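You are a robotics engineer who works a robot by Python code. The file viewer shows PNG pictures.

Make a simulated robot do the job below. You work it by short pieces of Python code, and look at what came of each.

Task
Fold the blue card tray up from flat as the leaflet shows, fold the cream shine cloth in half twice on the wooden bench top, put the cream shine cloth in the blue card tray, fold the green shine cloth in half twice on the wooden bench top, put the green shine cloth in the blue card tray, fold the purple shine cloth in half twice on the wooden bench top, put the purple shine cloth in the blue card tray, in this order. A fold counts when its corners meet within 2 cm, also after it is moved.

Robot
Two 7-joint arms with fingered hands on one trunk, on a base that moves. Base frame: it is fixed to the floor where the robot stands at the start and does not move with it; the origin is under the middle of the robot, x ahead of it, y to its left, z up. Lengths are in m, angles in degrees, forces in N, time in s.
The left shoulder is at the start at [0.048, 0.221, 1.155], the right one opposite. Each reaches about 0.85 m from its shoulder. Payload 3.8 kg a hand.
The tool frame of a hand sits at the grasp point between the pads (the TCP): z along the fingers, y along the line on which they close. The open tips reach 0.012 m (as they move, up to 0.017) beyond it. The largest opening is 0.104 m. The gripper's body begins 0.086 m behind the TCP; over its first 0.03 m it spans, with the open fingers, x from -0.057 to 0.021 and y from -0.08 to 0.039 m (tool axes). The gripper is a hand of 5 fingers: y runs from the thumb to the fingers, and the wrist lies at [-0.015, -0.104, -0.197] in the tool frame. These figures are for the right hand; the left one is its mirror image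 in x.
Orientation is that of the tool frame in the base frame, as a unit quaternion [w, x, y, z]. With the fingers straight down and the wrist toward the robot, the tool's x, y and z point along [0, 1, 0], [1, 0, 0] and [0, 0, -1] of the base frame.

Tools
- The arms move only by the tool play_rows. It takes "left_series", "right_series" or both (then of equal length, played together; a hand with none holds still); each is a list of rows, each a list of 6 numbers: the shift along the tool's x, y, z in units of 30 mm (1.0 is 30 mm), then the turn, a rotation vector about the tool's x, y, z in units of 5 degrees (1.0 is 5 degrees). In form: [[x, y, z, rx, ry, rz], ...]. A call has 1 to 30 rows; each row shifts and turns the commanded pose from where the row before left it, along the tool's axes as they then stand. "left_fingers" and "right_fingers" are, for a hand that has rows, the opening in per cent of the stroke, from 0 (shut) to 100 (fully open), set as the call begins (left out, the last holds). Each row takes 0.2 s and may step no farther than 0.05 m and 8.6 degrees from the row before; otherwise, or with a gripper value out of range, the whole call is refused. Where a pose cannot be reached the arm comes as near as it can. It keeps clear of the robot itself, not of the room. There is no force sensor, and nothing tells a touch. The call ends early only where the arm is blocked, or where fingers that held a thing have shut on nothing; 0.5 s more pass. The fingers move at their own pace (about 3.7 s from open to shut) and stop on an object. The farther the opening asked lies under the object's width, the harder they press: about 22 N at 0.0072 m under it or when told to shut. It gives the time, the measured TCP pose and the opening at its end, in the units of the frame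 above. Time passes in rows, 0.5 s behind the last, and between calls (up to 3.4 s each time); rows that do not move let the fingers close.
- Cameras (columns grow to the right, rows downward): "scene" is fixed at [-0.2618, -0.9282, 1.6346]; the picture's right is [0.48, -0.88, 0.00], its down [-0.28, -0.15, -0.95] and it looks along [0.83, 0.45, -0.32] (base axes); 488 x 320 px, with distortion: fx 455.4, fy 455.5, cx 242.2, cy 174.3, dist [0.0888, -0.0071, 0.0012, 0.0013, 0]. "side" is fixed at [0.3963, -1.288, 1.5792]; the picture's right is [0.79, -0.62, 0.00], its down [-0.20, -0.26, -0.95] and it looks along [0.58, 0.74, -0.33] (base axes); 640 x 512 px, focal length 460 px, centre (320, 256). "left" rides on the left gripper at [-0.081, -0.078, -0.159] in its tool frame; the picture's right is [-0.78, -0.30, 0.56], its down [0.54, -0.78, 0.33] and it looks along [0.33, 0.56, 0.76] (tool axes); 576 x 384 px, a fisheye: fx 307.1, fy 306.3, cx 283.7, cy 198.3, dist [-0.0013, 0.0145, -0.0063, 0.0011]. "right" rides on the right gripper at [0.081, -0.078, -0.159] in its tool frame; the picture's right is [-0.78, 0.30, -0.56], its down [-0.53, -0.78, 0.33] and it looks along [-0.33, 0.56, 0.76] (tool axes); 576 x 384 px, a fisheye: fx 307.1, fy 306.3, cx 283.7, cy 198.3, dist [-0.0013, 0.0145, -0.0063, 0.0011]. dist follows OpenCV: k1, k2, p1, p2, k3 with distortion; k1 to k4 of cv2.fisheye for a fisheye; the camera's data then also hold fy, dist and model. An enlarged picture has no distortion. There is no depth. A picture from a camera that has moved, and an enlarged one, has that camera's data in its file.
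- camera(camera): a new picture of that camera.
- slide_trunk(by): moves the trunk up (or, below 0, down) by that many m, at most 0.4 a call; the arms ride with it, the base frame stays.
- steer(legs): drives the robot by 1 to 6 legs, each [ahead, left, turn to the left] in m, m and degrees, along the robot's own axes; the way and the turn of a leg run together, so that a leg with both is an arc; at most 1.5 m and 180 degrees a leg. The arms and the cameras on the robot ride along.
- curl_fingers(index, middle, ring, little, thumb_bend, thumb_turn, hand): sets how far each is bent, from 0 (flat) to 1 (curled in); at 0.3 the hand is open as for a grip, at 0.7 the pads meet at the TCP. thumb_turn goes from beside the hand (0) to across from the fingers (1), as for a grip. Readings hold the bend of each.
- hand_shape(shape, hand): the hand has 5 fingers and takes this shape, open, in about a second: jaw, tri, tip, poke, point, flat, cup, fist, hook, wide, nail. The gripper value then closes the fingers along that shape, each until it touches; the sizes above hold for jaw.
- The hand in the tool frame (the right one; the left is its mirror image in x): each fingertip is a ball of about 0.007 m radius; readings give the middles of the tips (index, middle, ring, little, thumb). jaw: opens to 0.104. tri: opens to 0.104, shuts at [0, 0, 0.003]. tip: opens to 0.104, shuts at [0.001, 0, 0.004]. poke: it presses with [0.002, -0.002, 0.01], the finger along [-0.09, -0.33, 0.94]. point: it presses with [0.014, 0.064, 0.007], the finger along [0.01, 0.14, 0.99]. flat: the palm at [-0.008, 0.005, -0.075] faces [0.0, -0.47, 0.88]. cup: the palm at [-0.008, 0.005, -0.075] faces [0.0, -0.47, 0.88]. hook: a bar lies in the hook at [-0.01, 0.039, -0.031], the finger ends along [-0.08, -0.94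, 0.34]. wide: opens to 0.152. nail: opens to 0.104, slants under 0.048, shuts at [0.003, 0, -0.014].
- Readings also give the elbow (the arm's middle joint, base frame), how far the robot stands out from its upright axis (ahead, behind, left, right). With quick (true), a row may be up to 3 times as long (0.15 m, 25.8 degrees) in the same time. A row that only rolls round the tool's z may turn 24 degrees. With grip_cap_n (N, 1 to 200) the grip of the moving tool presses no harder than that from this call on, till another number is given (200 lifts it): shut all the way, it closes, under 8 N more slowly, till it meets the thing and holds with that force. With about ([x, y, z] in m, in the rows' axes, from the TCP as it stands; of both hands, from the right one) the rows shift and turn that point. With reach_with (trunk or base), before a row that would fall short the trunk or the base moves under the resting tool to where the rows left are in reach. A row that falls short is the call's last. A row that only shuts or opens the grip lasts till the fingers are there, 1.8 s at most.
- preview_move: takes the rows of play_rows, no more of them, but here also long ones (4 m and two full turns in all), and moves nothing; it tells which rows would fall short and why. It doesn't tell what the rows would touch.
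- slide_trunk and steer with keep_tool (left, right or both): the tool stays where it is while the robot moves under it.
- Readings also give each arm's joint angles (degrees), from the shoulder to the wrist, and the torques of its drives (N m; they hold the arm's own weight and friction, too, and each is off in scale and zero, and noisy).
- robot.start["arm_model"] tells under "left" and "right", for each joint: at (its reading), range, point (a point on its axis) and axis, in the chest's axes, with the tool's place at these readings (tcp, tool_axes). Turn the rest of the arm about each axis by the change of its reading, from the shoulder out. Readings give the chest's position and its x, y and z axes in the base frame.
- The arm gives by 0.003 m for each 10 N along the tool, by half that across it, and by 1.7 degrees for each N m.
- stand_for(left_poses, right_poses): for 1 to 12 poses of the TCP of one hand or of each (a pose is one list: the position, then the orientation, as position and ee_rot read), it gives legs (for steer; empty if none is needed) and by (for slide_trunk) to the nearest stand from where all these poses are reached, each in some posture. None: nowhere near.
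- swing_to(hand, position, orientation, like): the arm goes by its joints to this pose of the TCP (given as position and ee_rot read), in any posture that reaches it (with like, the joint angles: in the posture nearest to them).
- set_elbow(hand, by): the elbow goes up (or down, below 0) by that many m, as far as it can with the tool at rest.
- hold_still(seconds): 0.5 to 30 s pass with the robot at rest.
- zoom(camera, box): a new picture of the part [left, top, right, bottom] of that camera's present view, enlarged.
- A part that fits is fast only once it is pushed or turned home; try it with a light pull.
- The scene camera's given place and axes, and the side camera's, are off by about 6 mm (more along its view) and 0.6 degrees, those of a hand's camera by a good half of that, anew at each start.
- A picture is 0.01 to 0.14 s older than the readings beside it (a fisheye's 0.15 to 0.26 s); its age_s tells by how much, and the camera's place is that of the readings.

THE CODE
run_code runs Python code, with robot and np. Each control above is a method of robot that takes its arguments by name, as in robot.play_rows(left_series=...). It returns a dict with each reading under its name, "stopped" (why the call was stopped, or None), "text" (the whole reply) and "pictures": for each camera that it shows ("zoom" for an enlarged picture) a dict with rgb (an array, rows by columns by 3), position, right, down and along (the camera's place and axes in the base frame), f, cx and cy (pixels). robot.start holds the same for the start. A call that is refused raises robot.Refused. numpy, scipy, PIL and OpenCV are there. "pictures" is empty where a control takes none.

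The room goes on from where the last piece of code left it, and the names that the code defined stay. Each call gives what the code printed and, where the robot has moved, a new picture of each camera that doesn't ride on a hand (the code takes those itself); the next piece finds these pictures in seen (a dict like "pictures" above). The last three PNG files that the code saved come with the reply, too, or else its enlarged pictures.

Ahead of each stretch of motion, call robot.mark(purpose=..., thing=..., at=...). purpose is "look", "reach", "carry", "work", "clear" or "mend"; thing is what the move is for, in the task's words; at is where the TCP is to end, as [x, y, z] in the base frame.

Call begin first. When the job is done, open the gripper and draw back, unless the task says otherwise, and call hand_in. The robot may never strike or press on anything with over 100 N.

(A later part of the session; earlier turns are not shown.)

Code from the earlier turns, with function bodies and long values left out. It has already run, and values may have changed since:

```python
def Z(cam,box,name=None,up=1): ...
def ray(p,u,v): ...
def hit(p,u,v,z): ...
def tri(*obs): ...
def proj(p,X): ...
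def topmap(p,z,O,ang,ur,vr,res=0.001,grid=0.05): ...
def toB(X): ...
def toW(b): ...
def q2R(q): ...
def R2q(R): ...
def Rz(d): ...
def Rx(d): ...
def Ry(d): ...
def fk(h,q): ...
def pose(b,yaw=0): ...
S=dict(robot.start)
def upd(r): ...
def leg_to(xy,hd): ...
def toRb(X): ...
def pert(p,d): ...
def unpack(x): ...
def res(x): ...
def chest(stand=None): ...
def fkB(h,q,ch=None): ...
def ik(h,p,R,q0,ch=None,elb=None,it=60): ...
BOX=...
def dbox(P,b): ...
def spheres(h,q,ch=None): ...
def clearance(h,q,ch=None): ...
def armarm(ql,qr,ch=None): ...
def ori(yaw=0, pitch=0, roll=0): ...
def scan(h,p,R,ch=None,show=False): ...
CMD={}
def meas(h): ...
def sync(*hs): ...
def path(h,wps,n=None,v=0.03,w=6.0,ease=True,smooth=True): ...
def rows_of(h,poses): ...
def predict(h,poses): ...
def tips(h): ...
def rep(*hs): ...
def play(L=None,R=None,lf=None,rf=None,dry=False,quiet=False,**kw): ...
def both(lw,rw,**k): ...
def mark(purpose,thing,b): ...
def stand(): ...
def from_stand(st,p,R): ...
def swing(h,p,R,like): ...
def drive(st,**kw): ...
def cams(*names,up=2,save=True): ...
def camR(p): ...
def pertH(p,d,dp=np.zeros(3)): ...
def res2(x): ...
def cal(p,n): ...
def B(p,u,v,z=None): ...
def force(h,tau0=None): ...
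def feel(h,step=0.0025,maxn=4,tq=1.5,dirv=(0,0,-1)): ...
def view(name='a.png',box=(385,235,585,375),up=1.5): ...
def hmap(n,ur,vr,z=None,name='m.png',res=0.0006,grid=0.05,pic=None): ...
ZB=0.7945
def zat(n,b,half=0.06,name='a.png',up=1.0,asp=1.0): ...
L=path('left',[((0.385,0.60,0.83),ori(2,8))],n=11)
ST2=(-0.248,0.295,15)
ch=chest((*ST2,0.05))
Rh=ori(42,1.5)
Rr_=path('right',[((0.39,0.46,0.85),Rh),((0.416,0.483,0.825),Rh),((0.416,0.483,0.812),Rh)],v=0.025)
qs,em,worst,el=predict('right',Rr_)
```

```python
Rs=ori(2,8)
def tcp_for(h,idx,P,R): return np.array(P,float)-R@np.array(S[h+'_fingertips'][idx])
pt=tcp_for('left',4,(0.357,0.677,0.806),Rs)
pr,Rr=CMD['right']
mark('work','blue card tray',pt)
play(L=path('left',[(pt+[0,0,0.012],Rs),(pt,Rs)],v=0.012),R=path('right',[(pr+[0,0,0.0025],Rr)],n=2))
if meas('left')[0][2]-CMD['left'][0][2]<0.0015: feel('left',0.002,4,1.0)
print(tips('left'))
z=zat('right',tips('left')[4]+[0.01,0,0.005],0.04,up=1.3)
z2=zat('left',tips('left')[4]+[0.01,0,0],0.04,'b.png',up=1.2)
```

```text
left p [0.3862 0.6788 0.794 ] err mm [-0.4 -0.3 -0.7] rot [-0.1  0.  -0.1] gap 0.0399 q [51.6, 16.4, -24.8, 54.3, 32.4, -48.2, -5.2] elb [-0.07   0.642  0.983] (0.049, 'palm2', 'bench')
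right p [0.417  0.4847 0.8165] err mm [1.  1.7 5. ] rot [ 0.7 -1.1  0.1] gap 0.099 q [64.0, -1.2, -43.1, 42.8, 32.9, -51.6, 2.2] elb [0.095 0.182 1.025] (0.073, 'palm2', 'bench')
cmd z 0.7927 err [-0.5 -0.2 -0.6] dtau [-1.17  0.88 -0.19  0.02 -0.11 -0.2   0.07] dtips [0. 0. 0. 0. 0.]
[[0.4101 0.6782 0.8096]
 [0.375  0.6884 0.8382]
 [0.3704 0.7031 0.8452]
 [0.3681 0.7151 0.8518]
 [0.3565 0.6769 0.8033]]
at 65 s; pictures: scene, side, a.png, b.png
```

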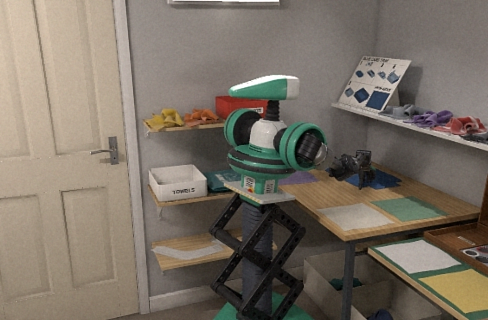

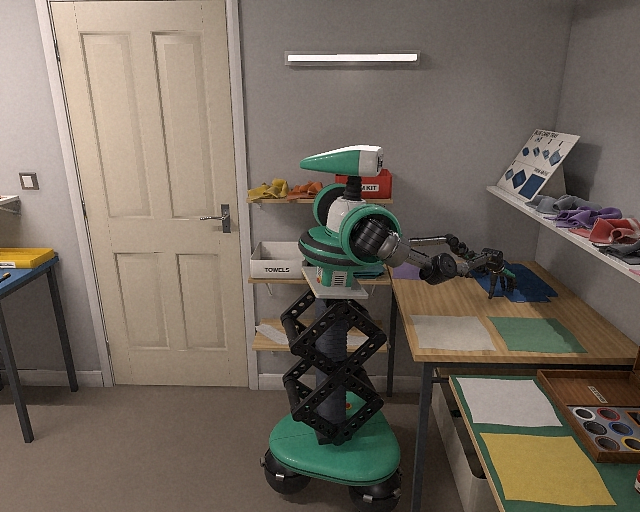

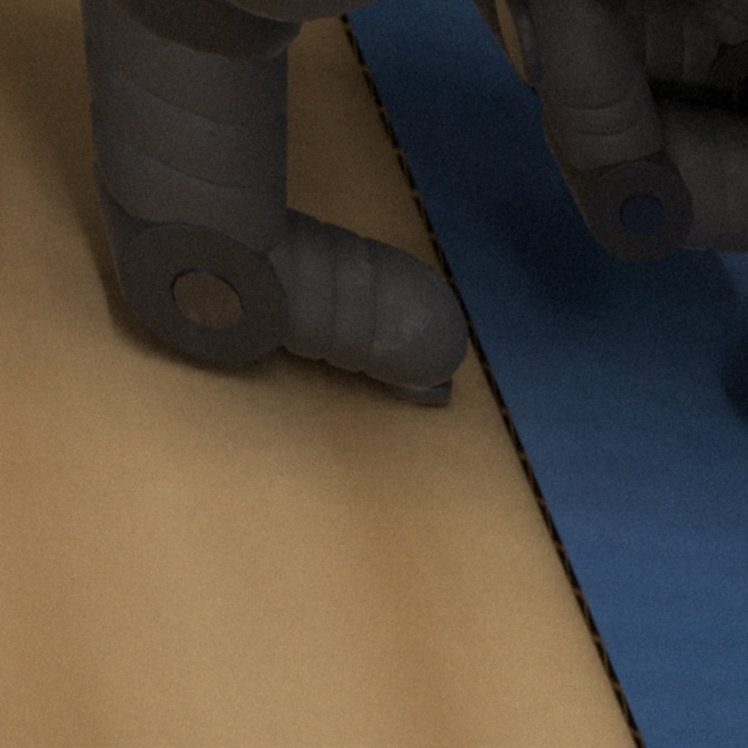

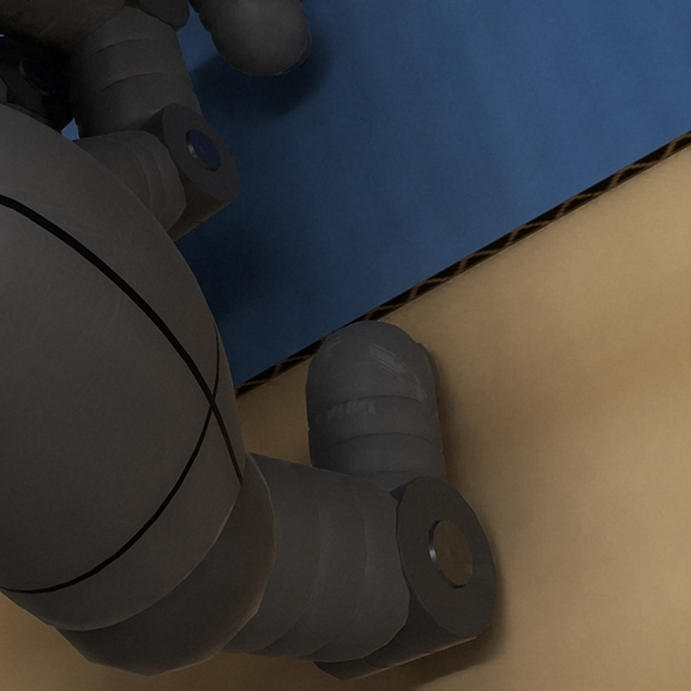

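```python
p,R=CMD['left']
play(L=path('left',[(p+[0.001,0,-0.002],R),(p+[0.0155,0,-0.002],R)],n=5))
print(tips('left'),S['left_fingertips'][4])
z=zat('right',tips('left')[4]+[0.01,0,0.005],0.04,up=1.3)
```

```text
left p [0.4007 0.6796 0.7923] err mm [-1.4  0.4  1.6] rot [-0.1  0.  -0.1] gap 0.0399 q [55.8, 13.9, -25.1, 46.3, 33.3, -45.7, -8.0] elb [-0.052  0.633  0.998] (0.048, 'palm2', 'bench')
[[0.4247 0.6788 0.8097]
 [0.3897 0.689  0.8385]
 [0.3851 0.7037 0.8454]
 [0.3828 0.7158 0.852 ]
 [0.3711 0.6775 0.8036]] [-0.0011, -0.0278, -0.0153]
at 67 s; pictures: scene, side, a.png
```

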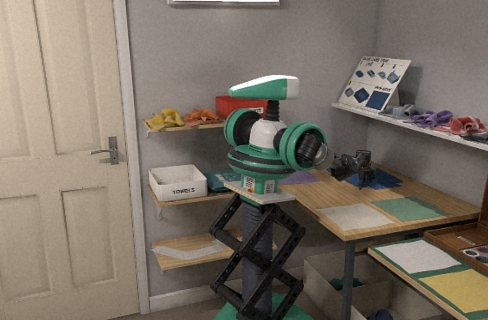

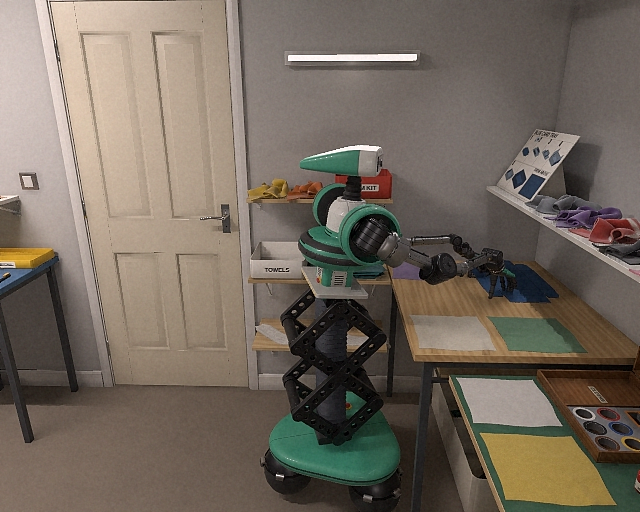

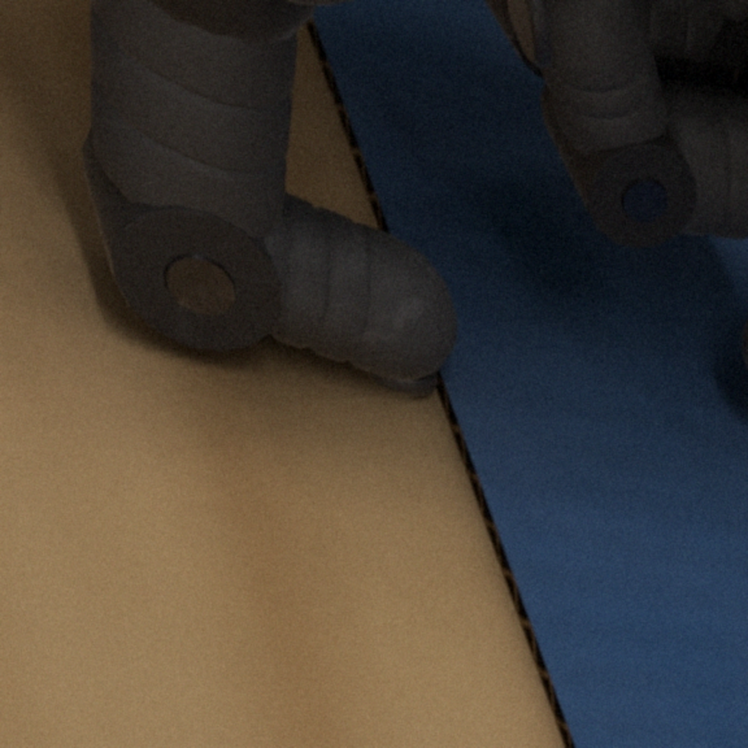

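```python
p,R=CMD['left'];PS=p.copy()
def arc(phi,r=0.0615): return np.array([r*(1-np.cos(np.radians(phi))),0,r*np.sin(np.radians(phi))])
L=[(p+[0.002,0,0],R)]+[(p+[0.003,0,0.0015]+arc(a),R) for a in(3,7,12,17)]
play(L=L)
print(tips('left')[4])
z=zat('right',tips('left')[4]+[0.015,0,-0.005],0.05,up=1.3)
```

```text
left p [0.4078 0.679  0.8094] err mm [ 0.1 -0.1 -0.8] rot [-0.1  0.  -0.1] gap 0.0399 q [57.5, 13.7, -25.0, 46.4, 33.0, -47.3, -7.5] elb [-0.047  0.634  1.004] (0.054, 'elb', 'upper')
[0.3789 0.6769 0.8206]
at 68 s; pictures: scene, side, a.png
```

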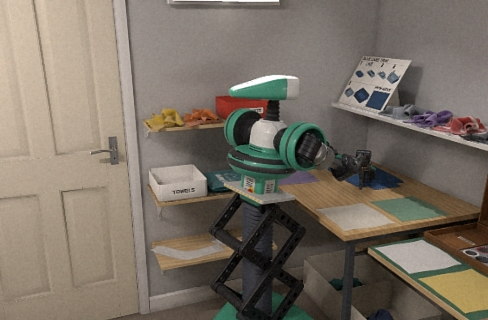

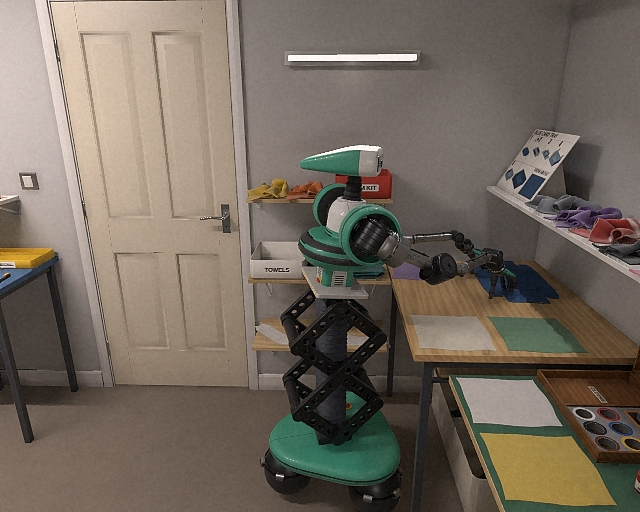

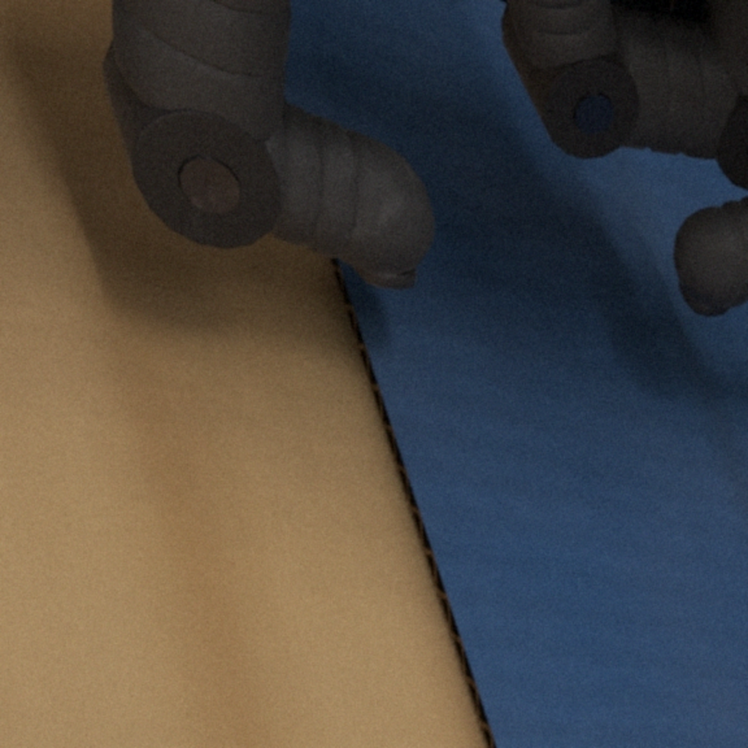

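```python
pl_=hmap('left',(0.33,0.62),(0.42,0.85),z=ZB+.003,name='a.png',res=0.0005)
z2=zat('left',tips('left')[4]+[0.0,0,-0.005],0.025,'b.png',up=1.3)
z=zat('right',tips('left')[4]+[0.0,0,-0.003],0.018,'c.png',up=1.3)
```

```text
at 68 s; pictures: a.png, b.png, c.png
```

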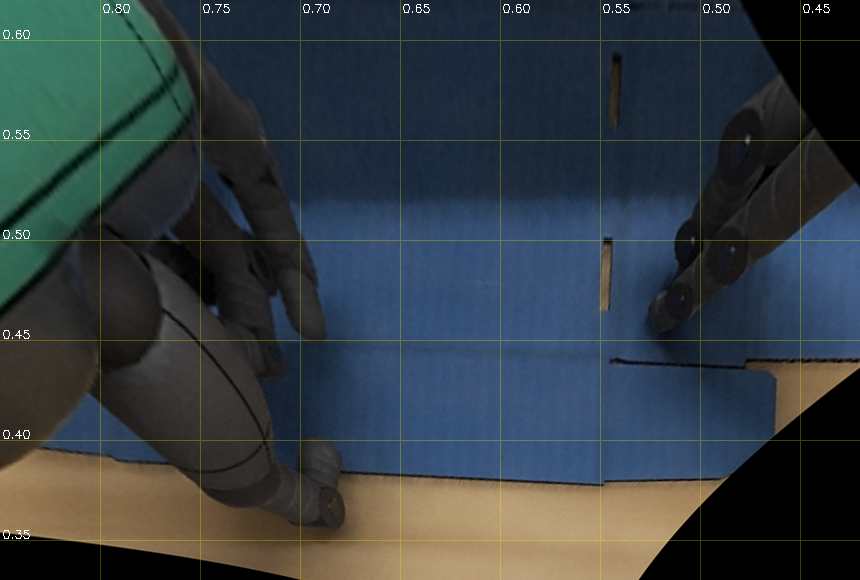

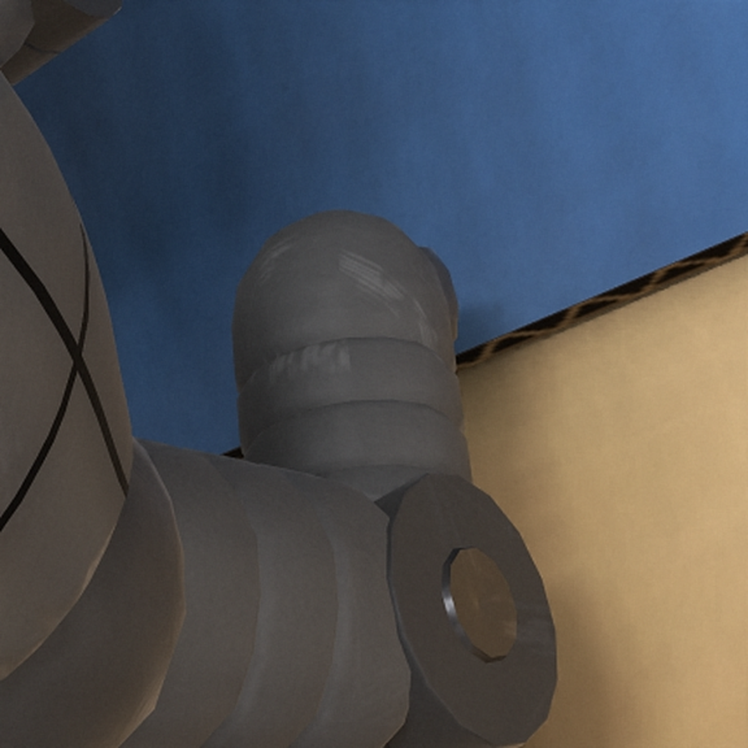

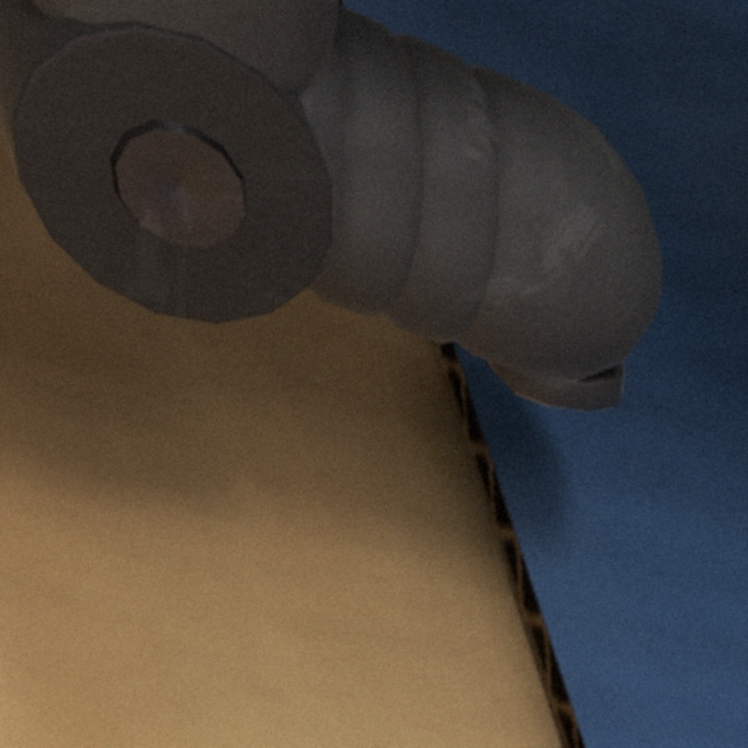

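```python
pr,Rr=CMD['right'];R2=ori(42,-1)
mark('carry','blue card tray',pr+[-0.025,-0.02,0])
play(R=path('right',[(pr+[0,0,-0.001],R2),(pr+[-0.022,-0.018,-0.001],R2)],n=7))
print(tips('right'),S['right_joint torques'])
pl_=hmap('left',(0.33,0.62),(0.42,0.85),z=ZB+.003,name='a.png',res=0.0006)
```

```text
right p [0.3965 0.469  0.8185] err mm [2.5 4.  8. ] rot [ 1.2 -1.8  0.1] gap 0.1 q [61.4, 5.3, -48.3, 54.7, 34.9, -56.5, 8.2] elb [0.096 0.15  1.012] (0.075, 'palm2', 'bench')
[[0.4356 0.5132 0.8182]
 [0.448  0.5031 0.8153]
 [0.4589 0.4887 0.8205]
 [0.4668 0.4742 0.8388]
 [0.3529 0.4295 0.8162]] [9.15, 0.77, 1.16, 0.88, 0.08, -1.74, 0.05]
at 70 s; pictures: scene, side, a.png
```

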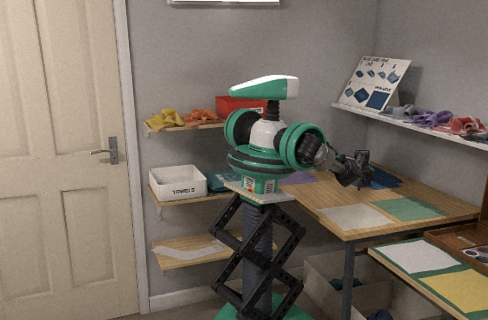

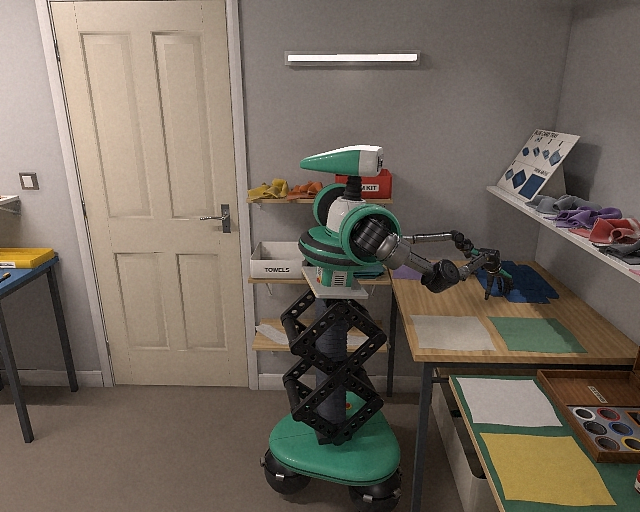

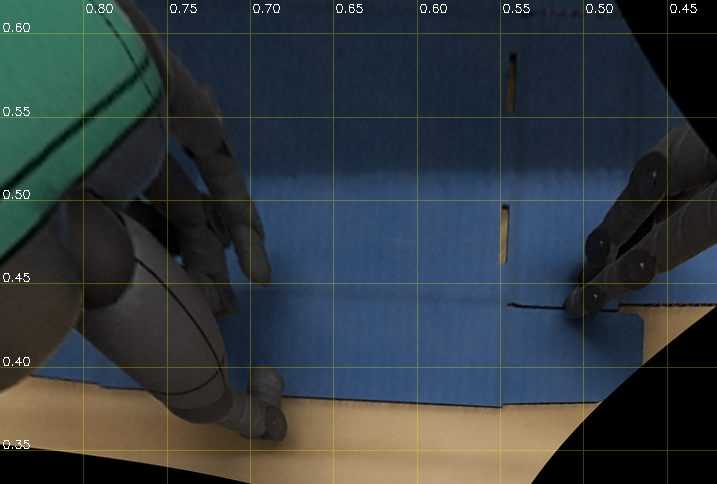

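```python
pr,Rr=CMD['right']
Rr_=path('right',[(pr+[-0.005,-0.005,0.03],Rr),((0.27,0.29,0.88),ori(40,3))],v=0.025)
Ri=ori(0,-1.5);tipI=np.array([-0.0003,0.0571,0.0035])
pt=np.array([0.476,0.554,0.822])-Ri@tipI
L=[CMD['left']]*3+path('left',[((0.41,0.64,0.845),ori(1,3)),(pt+[0,0.01,0.012],Ri),(pt,Ri)],n=9)
play(L=L,R=Rr_,dry=False) if False else None
ql,em,w1,_=predict('left',L);qr,em2,w2,_=predict('right',Rr_+[Rr_[-1]]*(len(L)-len(Rr_)));print(em,w1,ql[-1].round(0),em2,w2,min(armarm(a,b) for a,b in zip(ql,qr)))
mark('mend','blue card tray',pt)
if em<0.002: play(L=L,R=Rr_,lf=100)
print(tips('left'))
pl_=hmap('left',(0.36,0.62),(0.42,0.68),z=ZB+.003,name='a.png',res=0.0004,grid=0.02)
```

```text
2.2442819727334795e-05 (0.043, 'elb', 'upper') [ 65.   1. -32.  41.  25. -58.   4.] 2.5840367025010905e-05 (0.076, 'palm2', 'bench') (0.075, 'cam', 'cam')
left p [0.4186 0.5544 0.8254] err mm [-0.4  0.1 -1.6] rot [0.1 0.3 0.2] gap 0.1016 q [64.5, 1.4, -31.3, 41.3, 24.0, -58.9, 4.6] elb [-0.009  0.577  1.03 ] (0.057, 'elb', 'upper')
right p [0.2696 0.29   0.8794] err mm [-0.4  0.  -0.6] rot [-0.1  0.2  0.2] gap 0.099 q [35.2, 45.2, -35.8, 118.5, 40.5, -71.2, 22.7] elb [ 0.025 -0.066  0.985] (0.11, 'elb', 'bench')
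[[0.4744 0.5542 0.8202]
 [0.416  0.564  0.8727]
 [0.4131 0.5789 0.8803]
 [0.4123 0.591  0.8872]
 [0.3586 0.5542 0.825 ]]
at 74 s; pictures: scene, side, a.png
```

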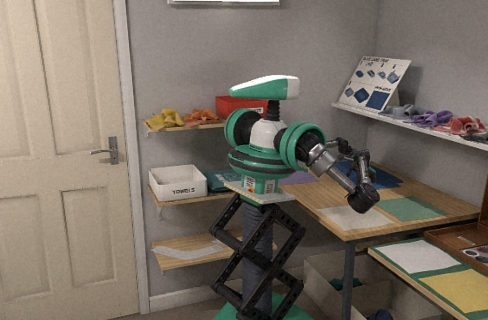

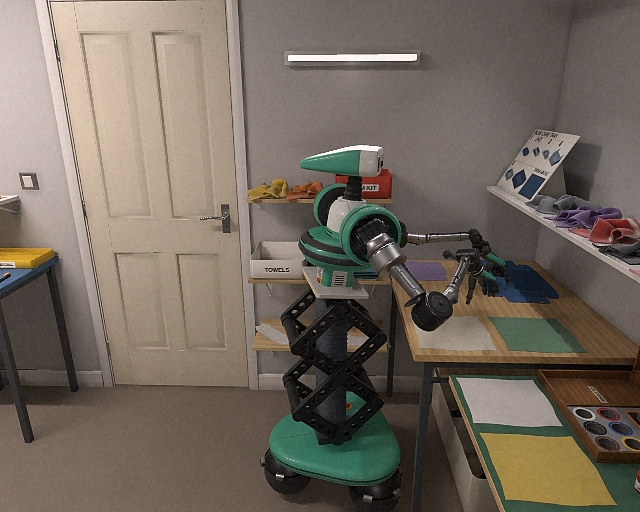

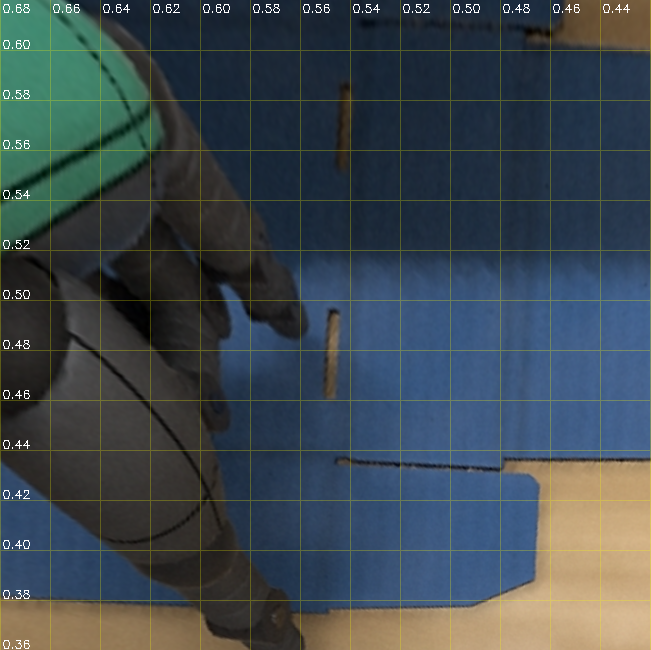

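```python
tipI=np.array(S['left_fingertips'][0]);Ri=ori(0,-2.5)
def at(P,R,tip): return (np.array(P,float)-R@np.array(tip),R)
mark('carry','blue card tray',(0.37,0.525,0.804))
play(L=path('left',[at((0.472,0.5495,0.8),Ri,tipI)],n=3));print(tips('left')[[0,4]])
play(L=path('left',[at((0.43,0.527,0.8),Ri,tipI)],n=7));print(tips('left')[[0,4]])
pl_=hmap('left',(0.3,0.66),(0.36,0.72),z=ZB+.003,name='a.png',res=0.0006)
```

```text
left p [0.4166 0.5501 0.8079] err mm [0.3 0.2 2.1] rot [-0.2 -0.4  0.2] gap 0.1013 q [64.1, 0.4, -31.3, 38.4, 23.9, -56.3, 4.2] elb [-0.009  0.572  1.029] (0.062, 'elb', 'upper')
[[0.4724 0.5512 0.8025]
 [0.3565 0.5499 0.8078]]
left p [0.375  0.5278 0.8072] err mm [0.7 0.4 1.4] rot [ 0.  -0.5 -0. ] gap 0.104 q [52.5, 5.7, -32.6, 61.7, 20.3, -65.2, 11.2] elb [-0.048  0.588  0.979] (0.062, 'palm2', 'bench')
[[0.4336 0.5272 0.8028]
 [0.315  0.5278 0.807 ]]
at 76 s; pictures: scene, side, a.png
```

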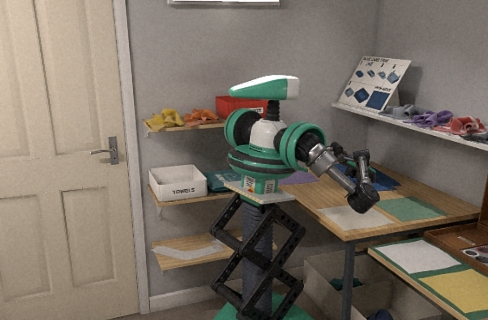

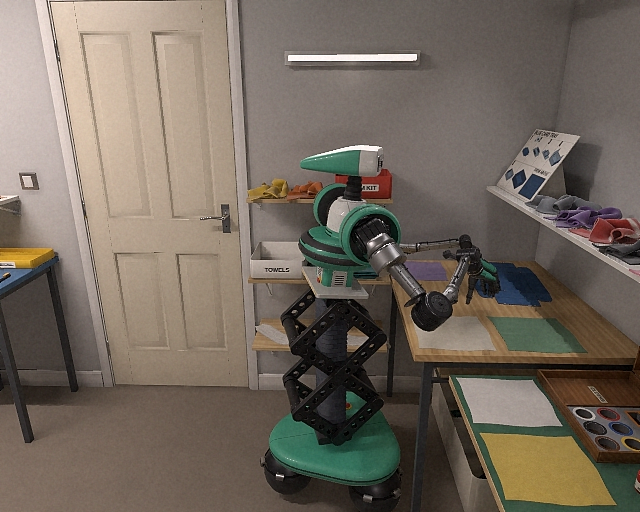

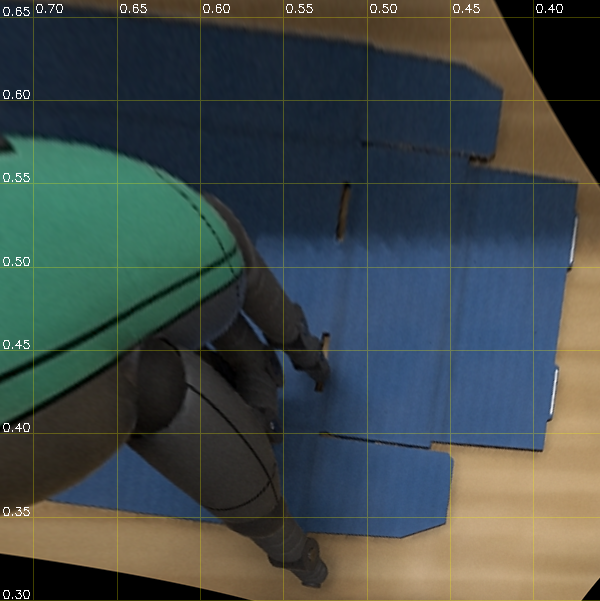

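```python
r=upd(robot.hand_shape(shape='tip',hand='right'));tipR=np.array(S['right_fingertips'][0]);print(S['right_fingertips'])
L=path('left',[at((0.318,0.515,0.7997),Ri,tipI)],v=0.012)
Rq=ori(48,-4)
Rr_=path('right',[at((0.42,0.345,0.845),Rq,tipR)],n=len(L))
ql,em,w1,_=predict('left',L);qr,em2,w2,_=predict('right',Rr_);print(em,w1,ql[-1].round(0),em2,w2,min(armarm(a,b) for a,b in zip(ql,qr)))
mark('carry','blue card tray',L[-1][0])
if w1[0]>0.01: play(L=L,R=Rr_)
print(tips('left')[[0,4]])
pl_=hmap('left',(0.18,0.66),(0.26,0.74),z=ZB+.003,name='a.png',res=0.0006)
```

```text
[[0.001, 0.054, 0.0034], [-0.01, -0.0048, -0.0428], [-0.0245, -0.0067, -0.0539], [-0.0368, -0.0087, -0.0566], [-0.0004, -0.0581, 0.0015]]
3.183592861995692e-05 (0.008, 'elb', 'shirts') [ 33.  17. -32.  96.  18. -77.  19.] 8.674070008107625e-05 (0.102, 'wr', 'shelf') (0.093, 'cam', 'cam')
[[0.4321 0.5269 0.8028]
 [0.3145 0.5272 0.8074]]
at 77 s; pictures: scene, side, a.png
```

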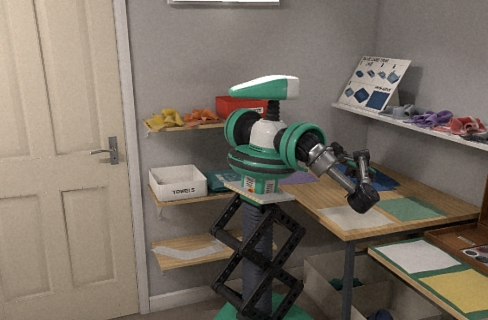

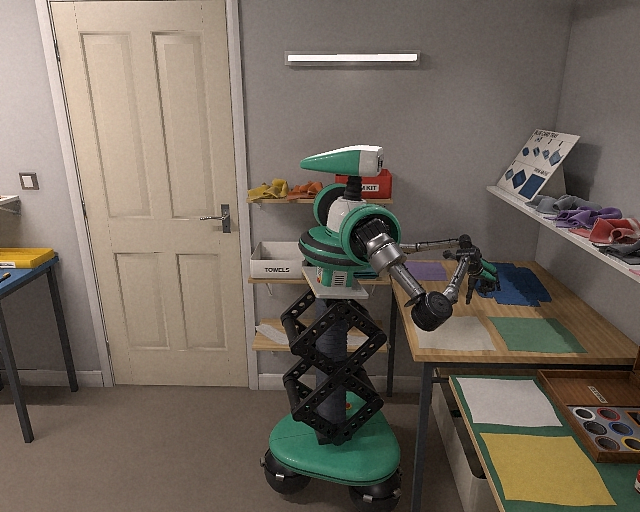

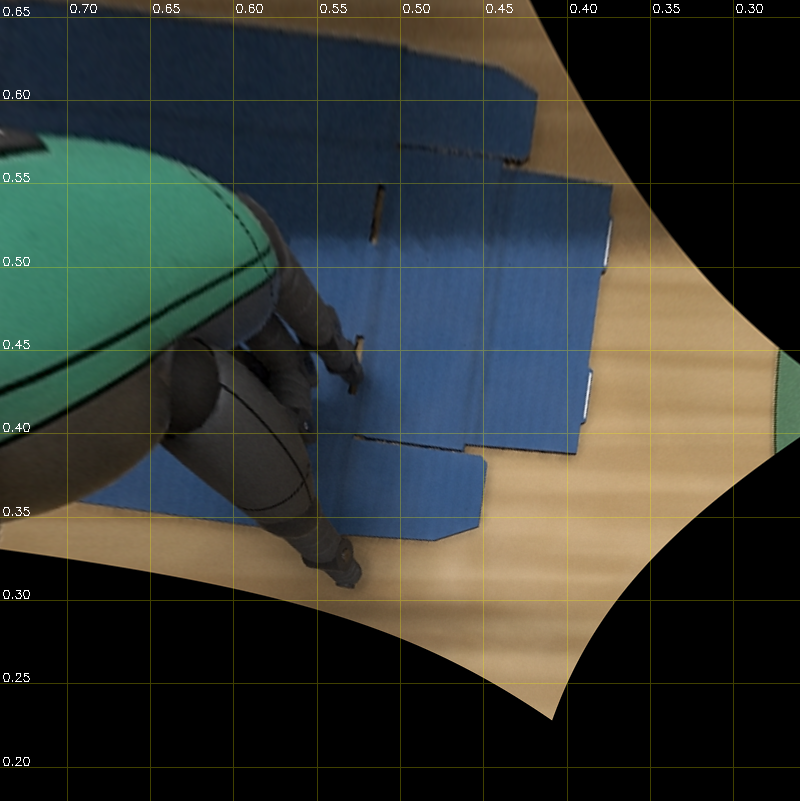

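```python
BOX['shirts']=((-0.38,0.64,0.8),(-0.02,0.95,0.836))
ql,em,w1,_=predict('left',L);print(w1)
if w1[0]>0.012: play(L=L,R=Rr_)
print(tips('left')[[0,4]])
pl_=hmap('left',(0.18,0.66),(0.26,0.74),z=ZB+.003,name='a.png',res=0.0006)
```

```text
(0.02, 'elb', 'shirts')
left p [0.2625 0.5162 0.808 ] err mm [0.2 0.8 2.5] rot [-0.1 -0.5  0.2] gap 0.096 q [34.6, 19.4, -34.4, 97.1, 19.5, -75.9, 21.4] elb [-0.137  0.634  0.929] (0.019, 'elb', 'shirts')
right p [0.3838 0.3048 0.8514] err mm [-1.1  0.3 -0.8] rot [0.  0.1 0.2] gap 0.1 q [53.5, 30.3, -40.8, 80.4, 51.5, -69.8, -4.2] elb [0.086 0.018 1.003] (0.103, 'wr', 'shelf')
[[0.3208 0.5167 0.804 ]
 [0.2025 0.5161 0.8078]]
at 81 s; pictures: scene, side, a.png
```

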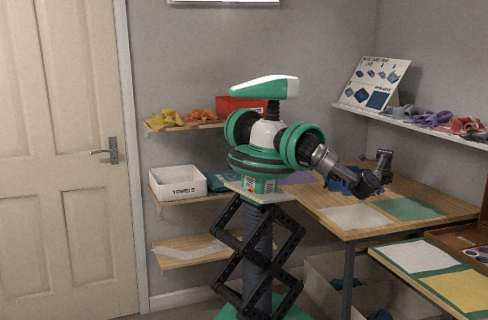

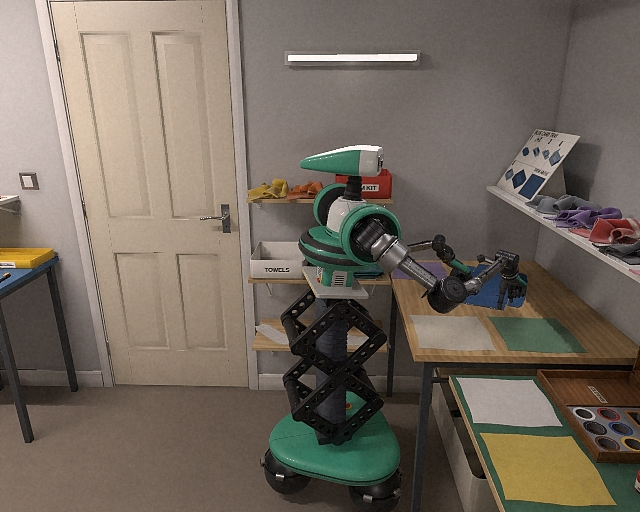

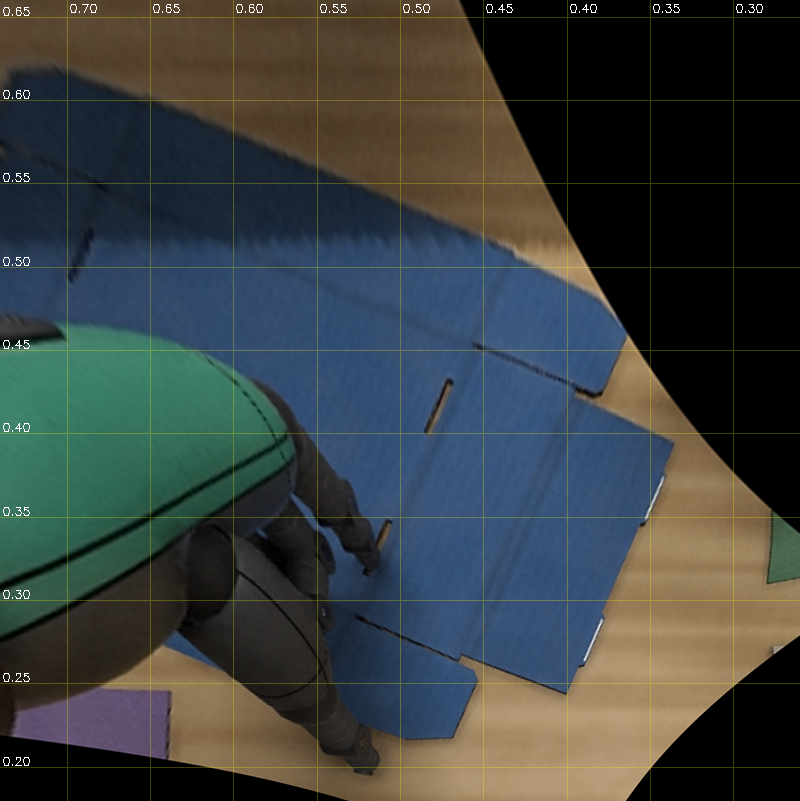

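```python
mark('carry','blue card tray',(0.378,0.315,0.82))
tipR=np.array(S['right_fingertips'][0])
play(R=path('right',[at((0.418,0.356,0.814),Rq,tipR)],v=0.012))
if meas('right')[0][2]-CMD['right'][0][2]<0.001: feel('right',0.0025,3,1.2)
print(tips('right')[[0,4]])
pr_=hmap('right',(0.25,0.55),(0.27,0.6),z=ZB+.003+0.008,name='a.png',res=0.0006)
```

```text
right p [0.3817 0.3156 0.821 ] err mm [-1.1  0.1 -0.2] rot [ 0.  -0.1  0.1] gap 0.1 q [51.9, 28.2, -42.1, 77.5, 49.5, -66.2, -4.5] elb [0.082 0.027 0.993] (0.076, 'palm2', 'bench')
cmd z 0.8187 err [-1.4 -0.2  0.2] dtau [-1.71  0.29 -0.97  0.07 -0.13 -0.16  0.05] dtips [0. 0. 0. 0. 0.]
[[0.4166 0.3559 0.8119]
 [0.3418 0.2712 0.8211]]
at 83 s; pictures: scene, side, a.png
```

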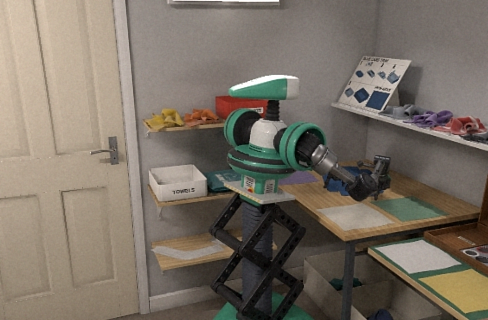

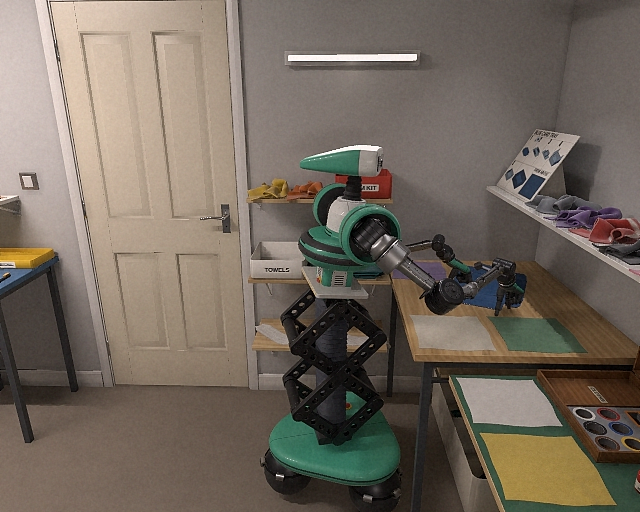

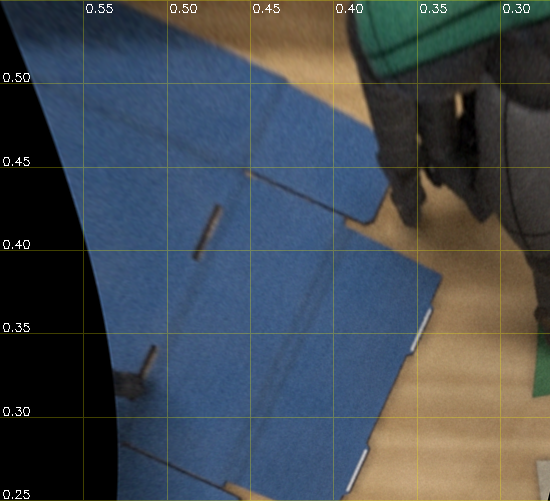

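```python
sock=np.array([0.319,0.517,0]);t0=np.array([0.418,0.356,0])
def arcpt(a): return sock+Rz(-a)@(t0-sock)+[0,0,0.8098]
Rr_=path('right',[at(arcpt(a),Rq,tipR) for a in(2,10,20,30,40,50)],v=0.014)
qr,em2,w2,_=predict('right',Rr_);print(em2,w2,qr[-1].round(0),min(armarm(S['left_joint angles'],b) for b in qr))
play(R=Rr_)
print(tips('right')[[0,4]],tips('left')[0])
pl_=hmap('left',(0.14,0.76),(0.26,0.74),z=ZB+.003,name='a.png',res=0.0007)
```

```text
4.2453571738544314e-05 (0.072, 'palm2', 'bench') [ 31.  44. -41. 117.  41. -70.  17.] (0.091, 'cam', 'cam')
right p [0.2232 0.2964 0.8173] err mm [-0.9 -0.7  0.3] rot [ 0.1 -0.2 -0.1] gap 0.102 q [31.7, 44.5, -41.7, 117.2, 40.7, -69.7, 17.3] elb [ 0.013 -0.064  0.974] (0.072, 'palm2', 'bench')
[[0.2609 0.3387 0.8109]
 [0.1842 0.2529 0.8187]] [0.3125 0.5161 0.8054]
at 89 s; pictures: scene, side, a.png
```

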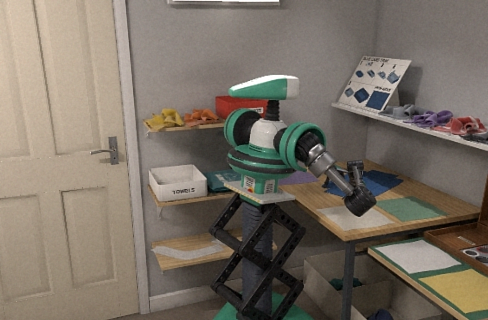

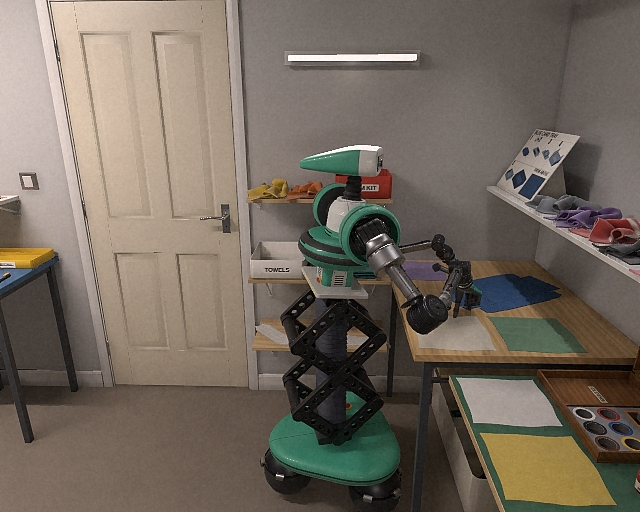

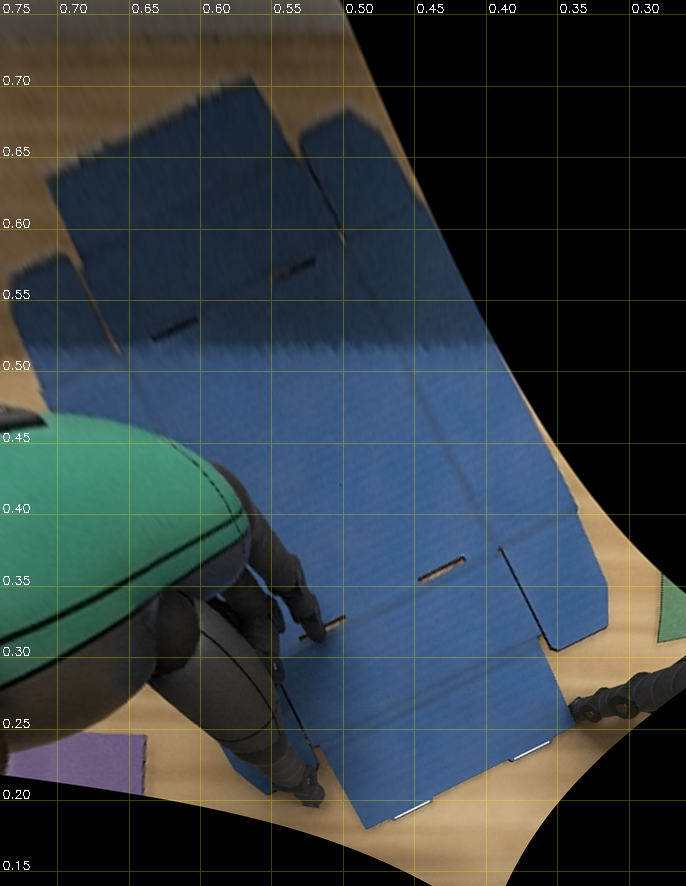

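```python
mark('reach','blue card tray',(0.325,0.39,0.83))
r=upd(robot.slide_trunk(by=0.05));sync()
tipR=np.array(S['right_fingertips'][0]);print(S['right_fingertips'])
Rq=ori(40,-4)
L=path('left',[((0.33,0.62,0.88),ori(-15,0))],v=0.025)
Rr_=path('right',[at((0.30,0.37,0.86),Rq,tipR),at((0.358,0.43,0.835),Rq,tipR)],n=9)
ql,em,w1,_=predict('left',L+[L[-1]]*(9-len(L)));qr,em2,w2,_=predict('right',Rr_);print(em,w1,ql[-1].round(0),em2,w2,min(armarm(a,b) for a,b in zip(ql,qr)))
if w1[0]>0.01 and em<0.002: play(L=L,R=Rr_)
print(tips('right')[[0,4]])
pr_=hmap('right',(0.24,0.46),(0.34,0.6),z=ZB+.003+0.0095,name='a.png',res=0.0004,grid=0.02)
```

```text
[[0.0004, 0.0581, 0.0023], [-0.0092, -0.0034, -0.0469], [-0.0255, -0.0067, -0.0554], [-0.036, -0.0091, -0.0607], [-0.0002, -0.0584, 0.0024]]
1.741409728390854e-05 (0.027, 'elb', 'upper') [ 47.  18. -24.  68.  40. -67. -16.] 5.066027547685719e-06 (0.096, 'palm2', 'bench') (0.1, 'cam', 'cam')
left p [0.3297 0.62   0.8814] err mm [-0.3  0.   1.4] rot [ 0.3 -0.2  0.3] gap 0.0937 q [46.6, 18.0, -24.3, 68.6, 39.3, -67.3, -15.8] elb [-0.093  0.644  1.029] (0.028, 'elb', 'upper')
right p [0.3139 0.3922 0.8417] err mm [-0.  -0.3  0.4] rot [-0.1  0.   0.1] gap 0.097 q [43.2, 18.2, -44.5, 82.1, 30.6, -68.2, 14.7] elb [0.047 0.069 1.011] (0.096, 'palm2', 'bench')
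[[0.3579 0.4298 0.8353]
 [0.2694 0.3544 0.8434]]
at 93 s; pictures: scene, side, a.png
```

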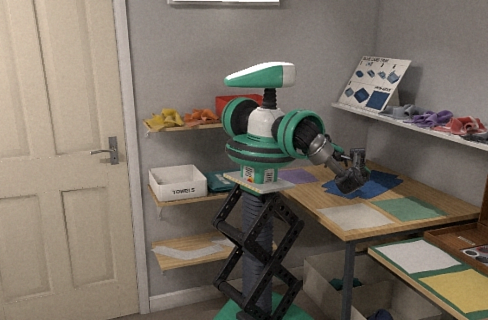

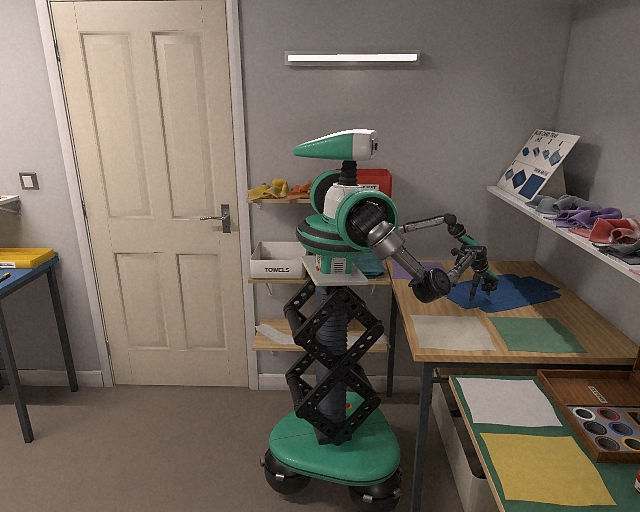

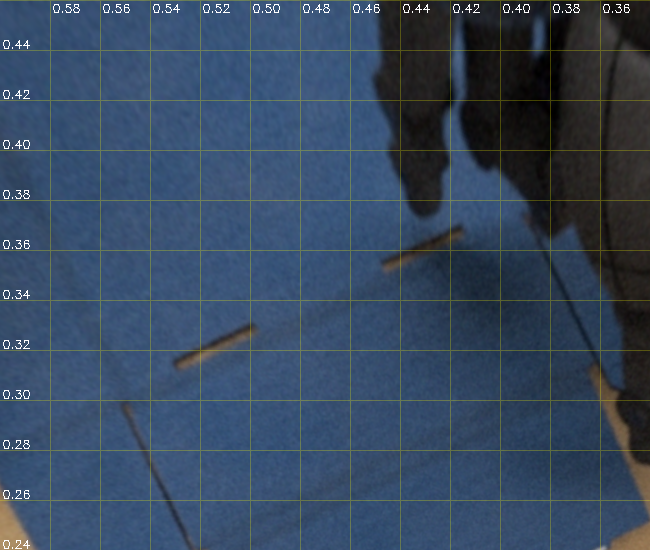

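```python
tipR=np.array(S['right_fingertips'][0])
mark('carry','blue card tray',(0.16,0.38,0.817))
play(R=path('right',[at((0.3625,0.434,0.8105),Rq,tipR)],n=4));print(tips('right')[0])
Rr_=path('right',[at((0.30,0.424,0.8105),Rq,tipR),at((0.20,0.417,0.8105),Rq,tipR)],v=0.013)
qr,em2,w2,_=predict('right',Rr_);print(em2,w2,qr[-1].round(0),min(armarm(S['left_joint angles'],b) for b in qr))
if meas('right')[0][2]-CMD['right'][0][2]>0.0012: play(R=Rr_)
print(tips('right')[0])
pl_=hmap('left',(0.0,0.62),(0.24,0.74),z=ZB+.003,name='a.png',res=0.0007)
```

```text
right p [0.3179 0.3967 0.8199] err mm [-0.6  0.2  3.1] rot [ 0.4 -0.5  0.3] gap 0.097 q [42.6, 16.7, -45.1, 78.0, 29.6, -64.0, 13.8] elb [0.044 0.075 1.008] (0.075, 'palm2', 'bench')
[0.3617 0.4344 0.8142]
3.875651168770117e-05 (0.072, 'palm2', 'bench') [ 24.  26. -50. 113.  16. -75.  31.] (0.108, 'cam', 'cam')
right p [0.1567 0.3802 0.8195] err mm [0.7 0.6 2.7] rot [ 0.4 -0.5  0.1] gap 0.095 q [24.0, 26.9, -50.0, 113.3, 16.0, -74.5, 31.4] elb [-0.024  0.007  0.971] (0.075, 'palm2', 'bench')
[0.1967 0.4146 0.8137]
at 98 s; pictures: scene, side, a.png
```

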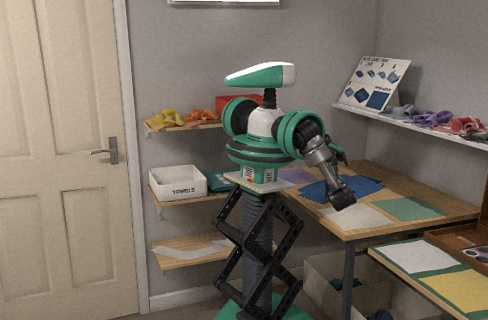

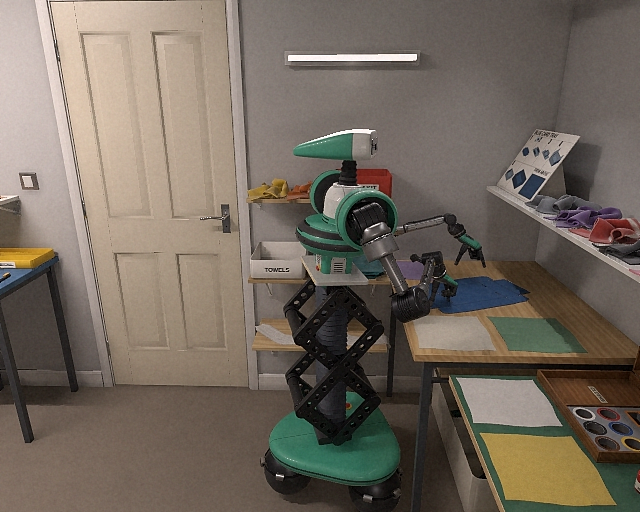

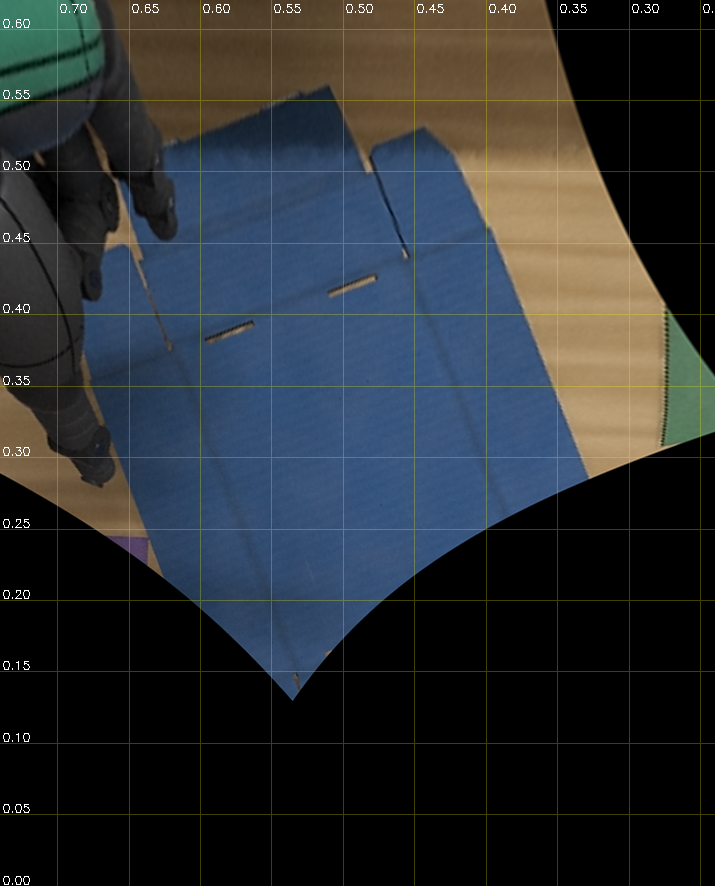

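```python
tipI=np.array(S['left_fingertips'][0]);print(S['left_fingertips'])
Ri=ori(-15,-4)
L1=path('left',[at((0.42,0.49,0.835),Ri,tipI),at((0.4235,0.4835,0.812),Ri,tipI)],v=0.022)
sv_=CMD['left'];CMD['left']=L1[-1];L2=path('left',[at((0.433,0.397,0.8),Ri,tipI)]);CMD['left']=sv_
ql,em,w1,_=predict('left',L1+L2);print(em,w1,ql[-1].round(0),min(armarm(a,S['right_joint angles']) for a in ql))
mark('reach','blue card tray',L1[-1][0])
if em<0.002 and w1[0]>0.01: play(L=L1)
print(tips('left')[[0,4]])
pl_=hmap('left',(0.34,0.50),(0.40,0.58),z=ZB+.003,name='a.png',res=0.0004,grid=0.02)
```

```text
[[-0.0001, 0.0595, 0.0018], [0.0097, -0.0041, -0.0472], [0.0246, -0.0072, -0.0547], [0.0367, -0.0082, -0.0615], [0.0, -0.06, 0.0023]]
4.5433046168207885e-05 (0.028, 'elb', 'upper') [ 57.  -9. -36.  36.  24. -52.  -2.] (0.043, 'elb', 'cam')
left p [0.3662 0.4993 0.8192] err mm [-0.1  0.4  1.3] rot [ 0.4 -0.5 -0.1] gap 0.0937 q [52.6, 1.3, -32.6, 48.0, 29.1, -58.1, -9.1] elb [-0.046  0.566  1.044] (0.056, 'elb', 'upper')
[[0.4234 0.4839 0.8136]
 [0.3082 0.5149 0.8207]]
at 100 s; pictures: scene, side, a.png
```

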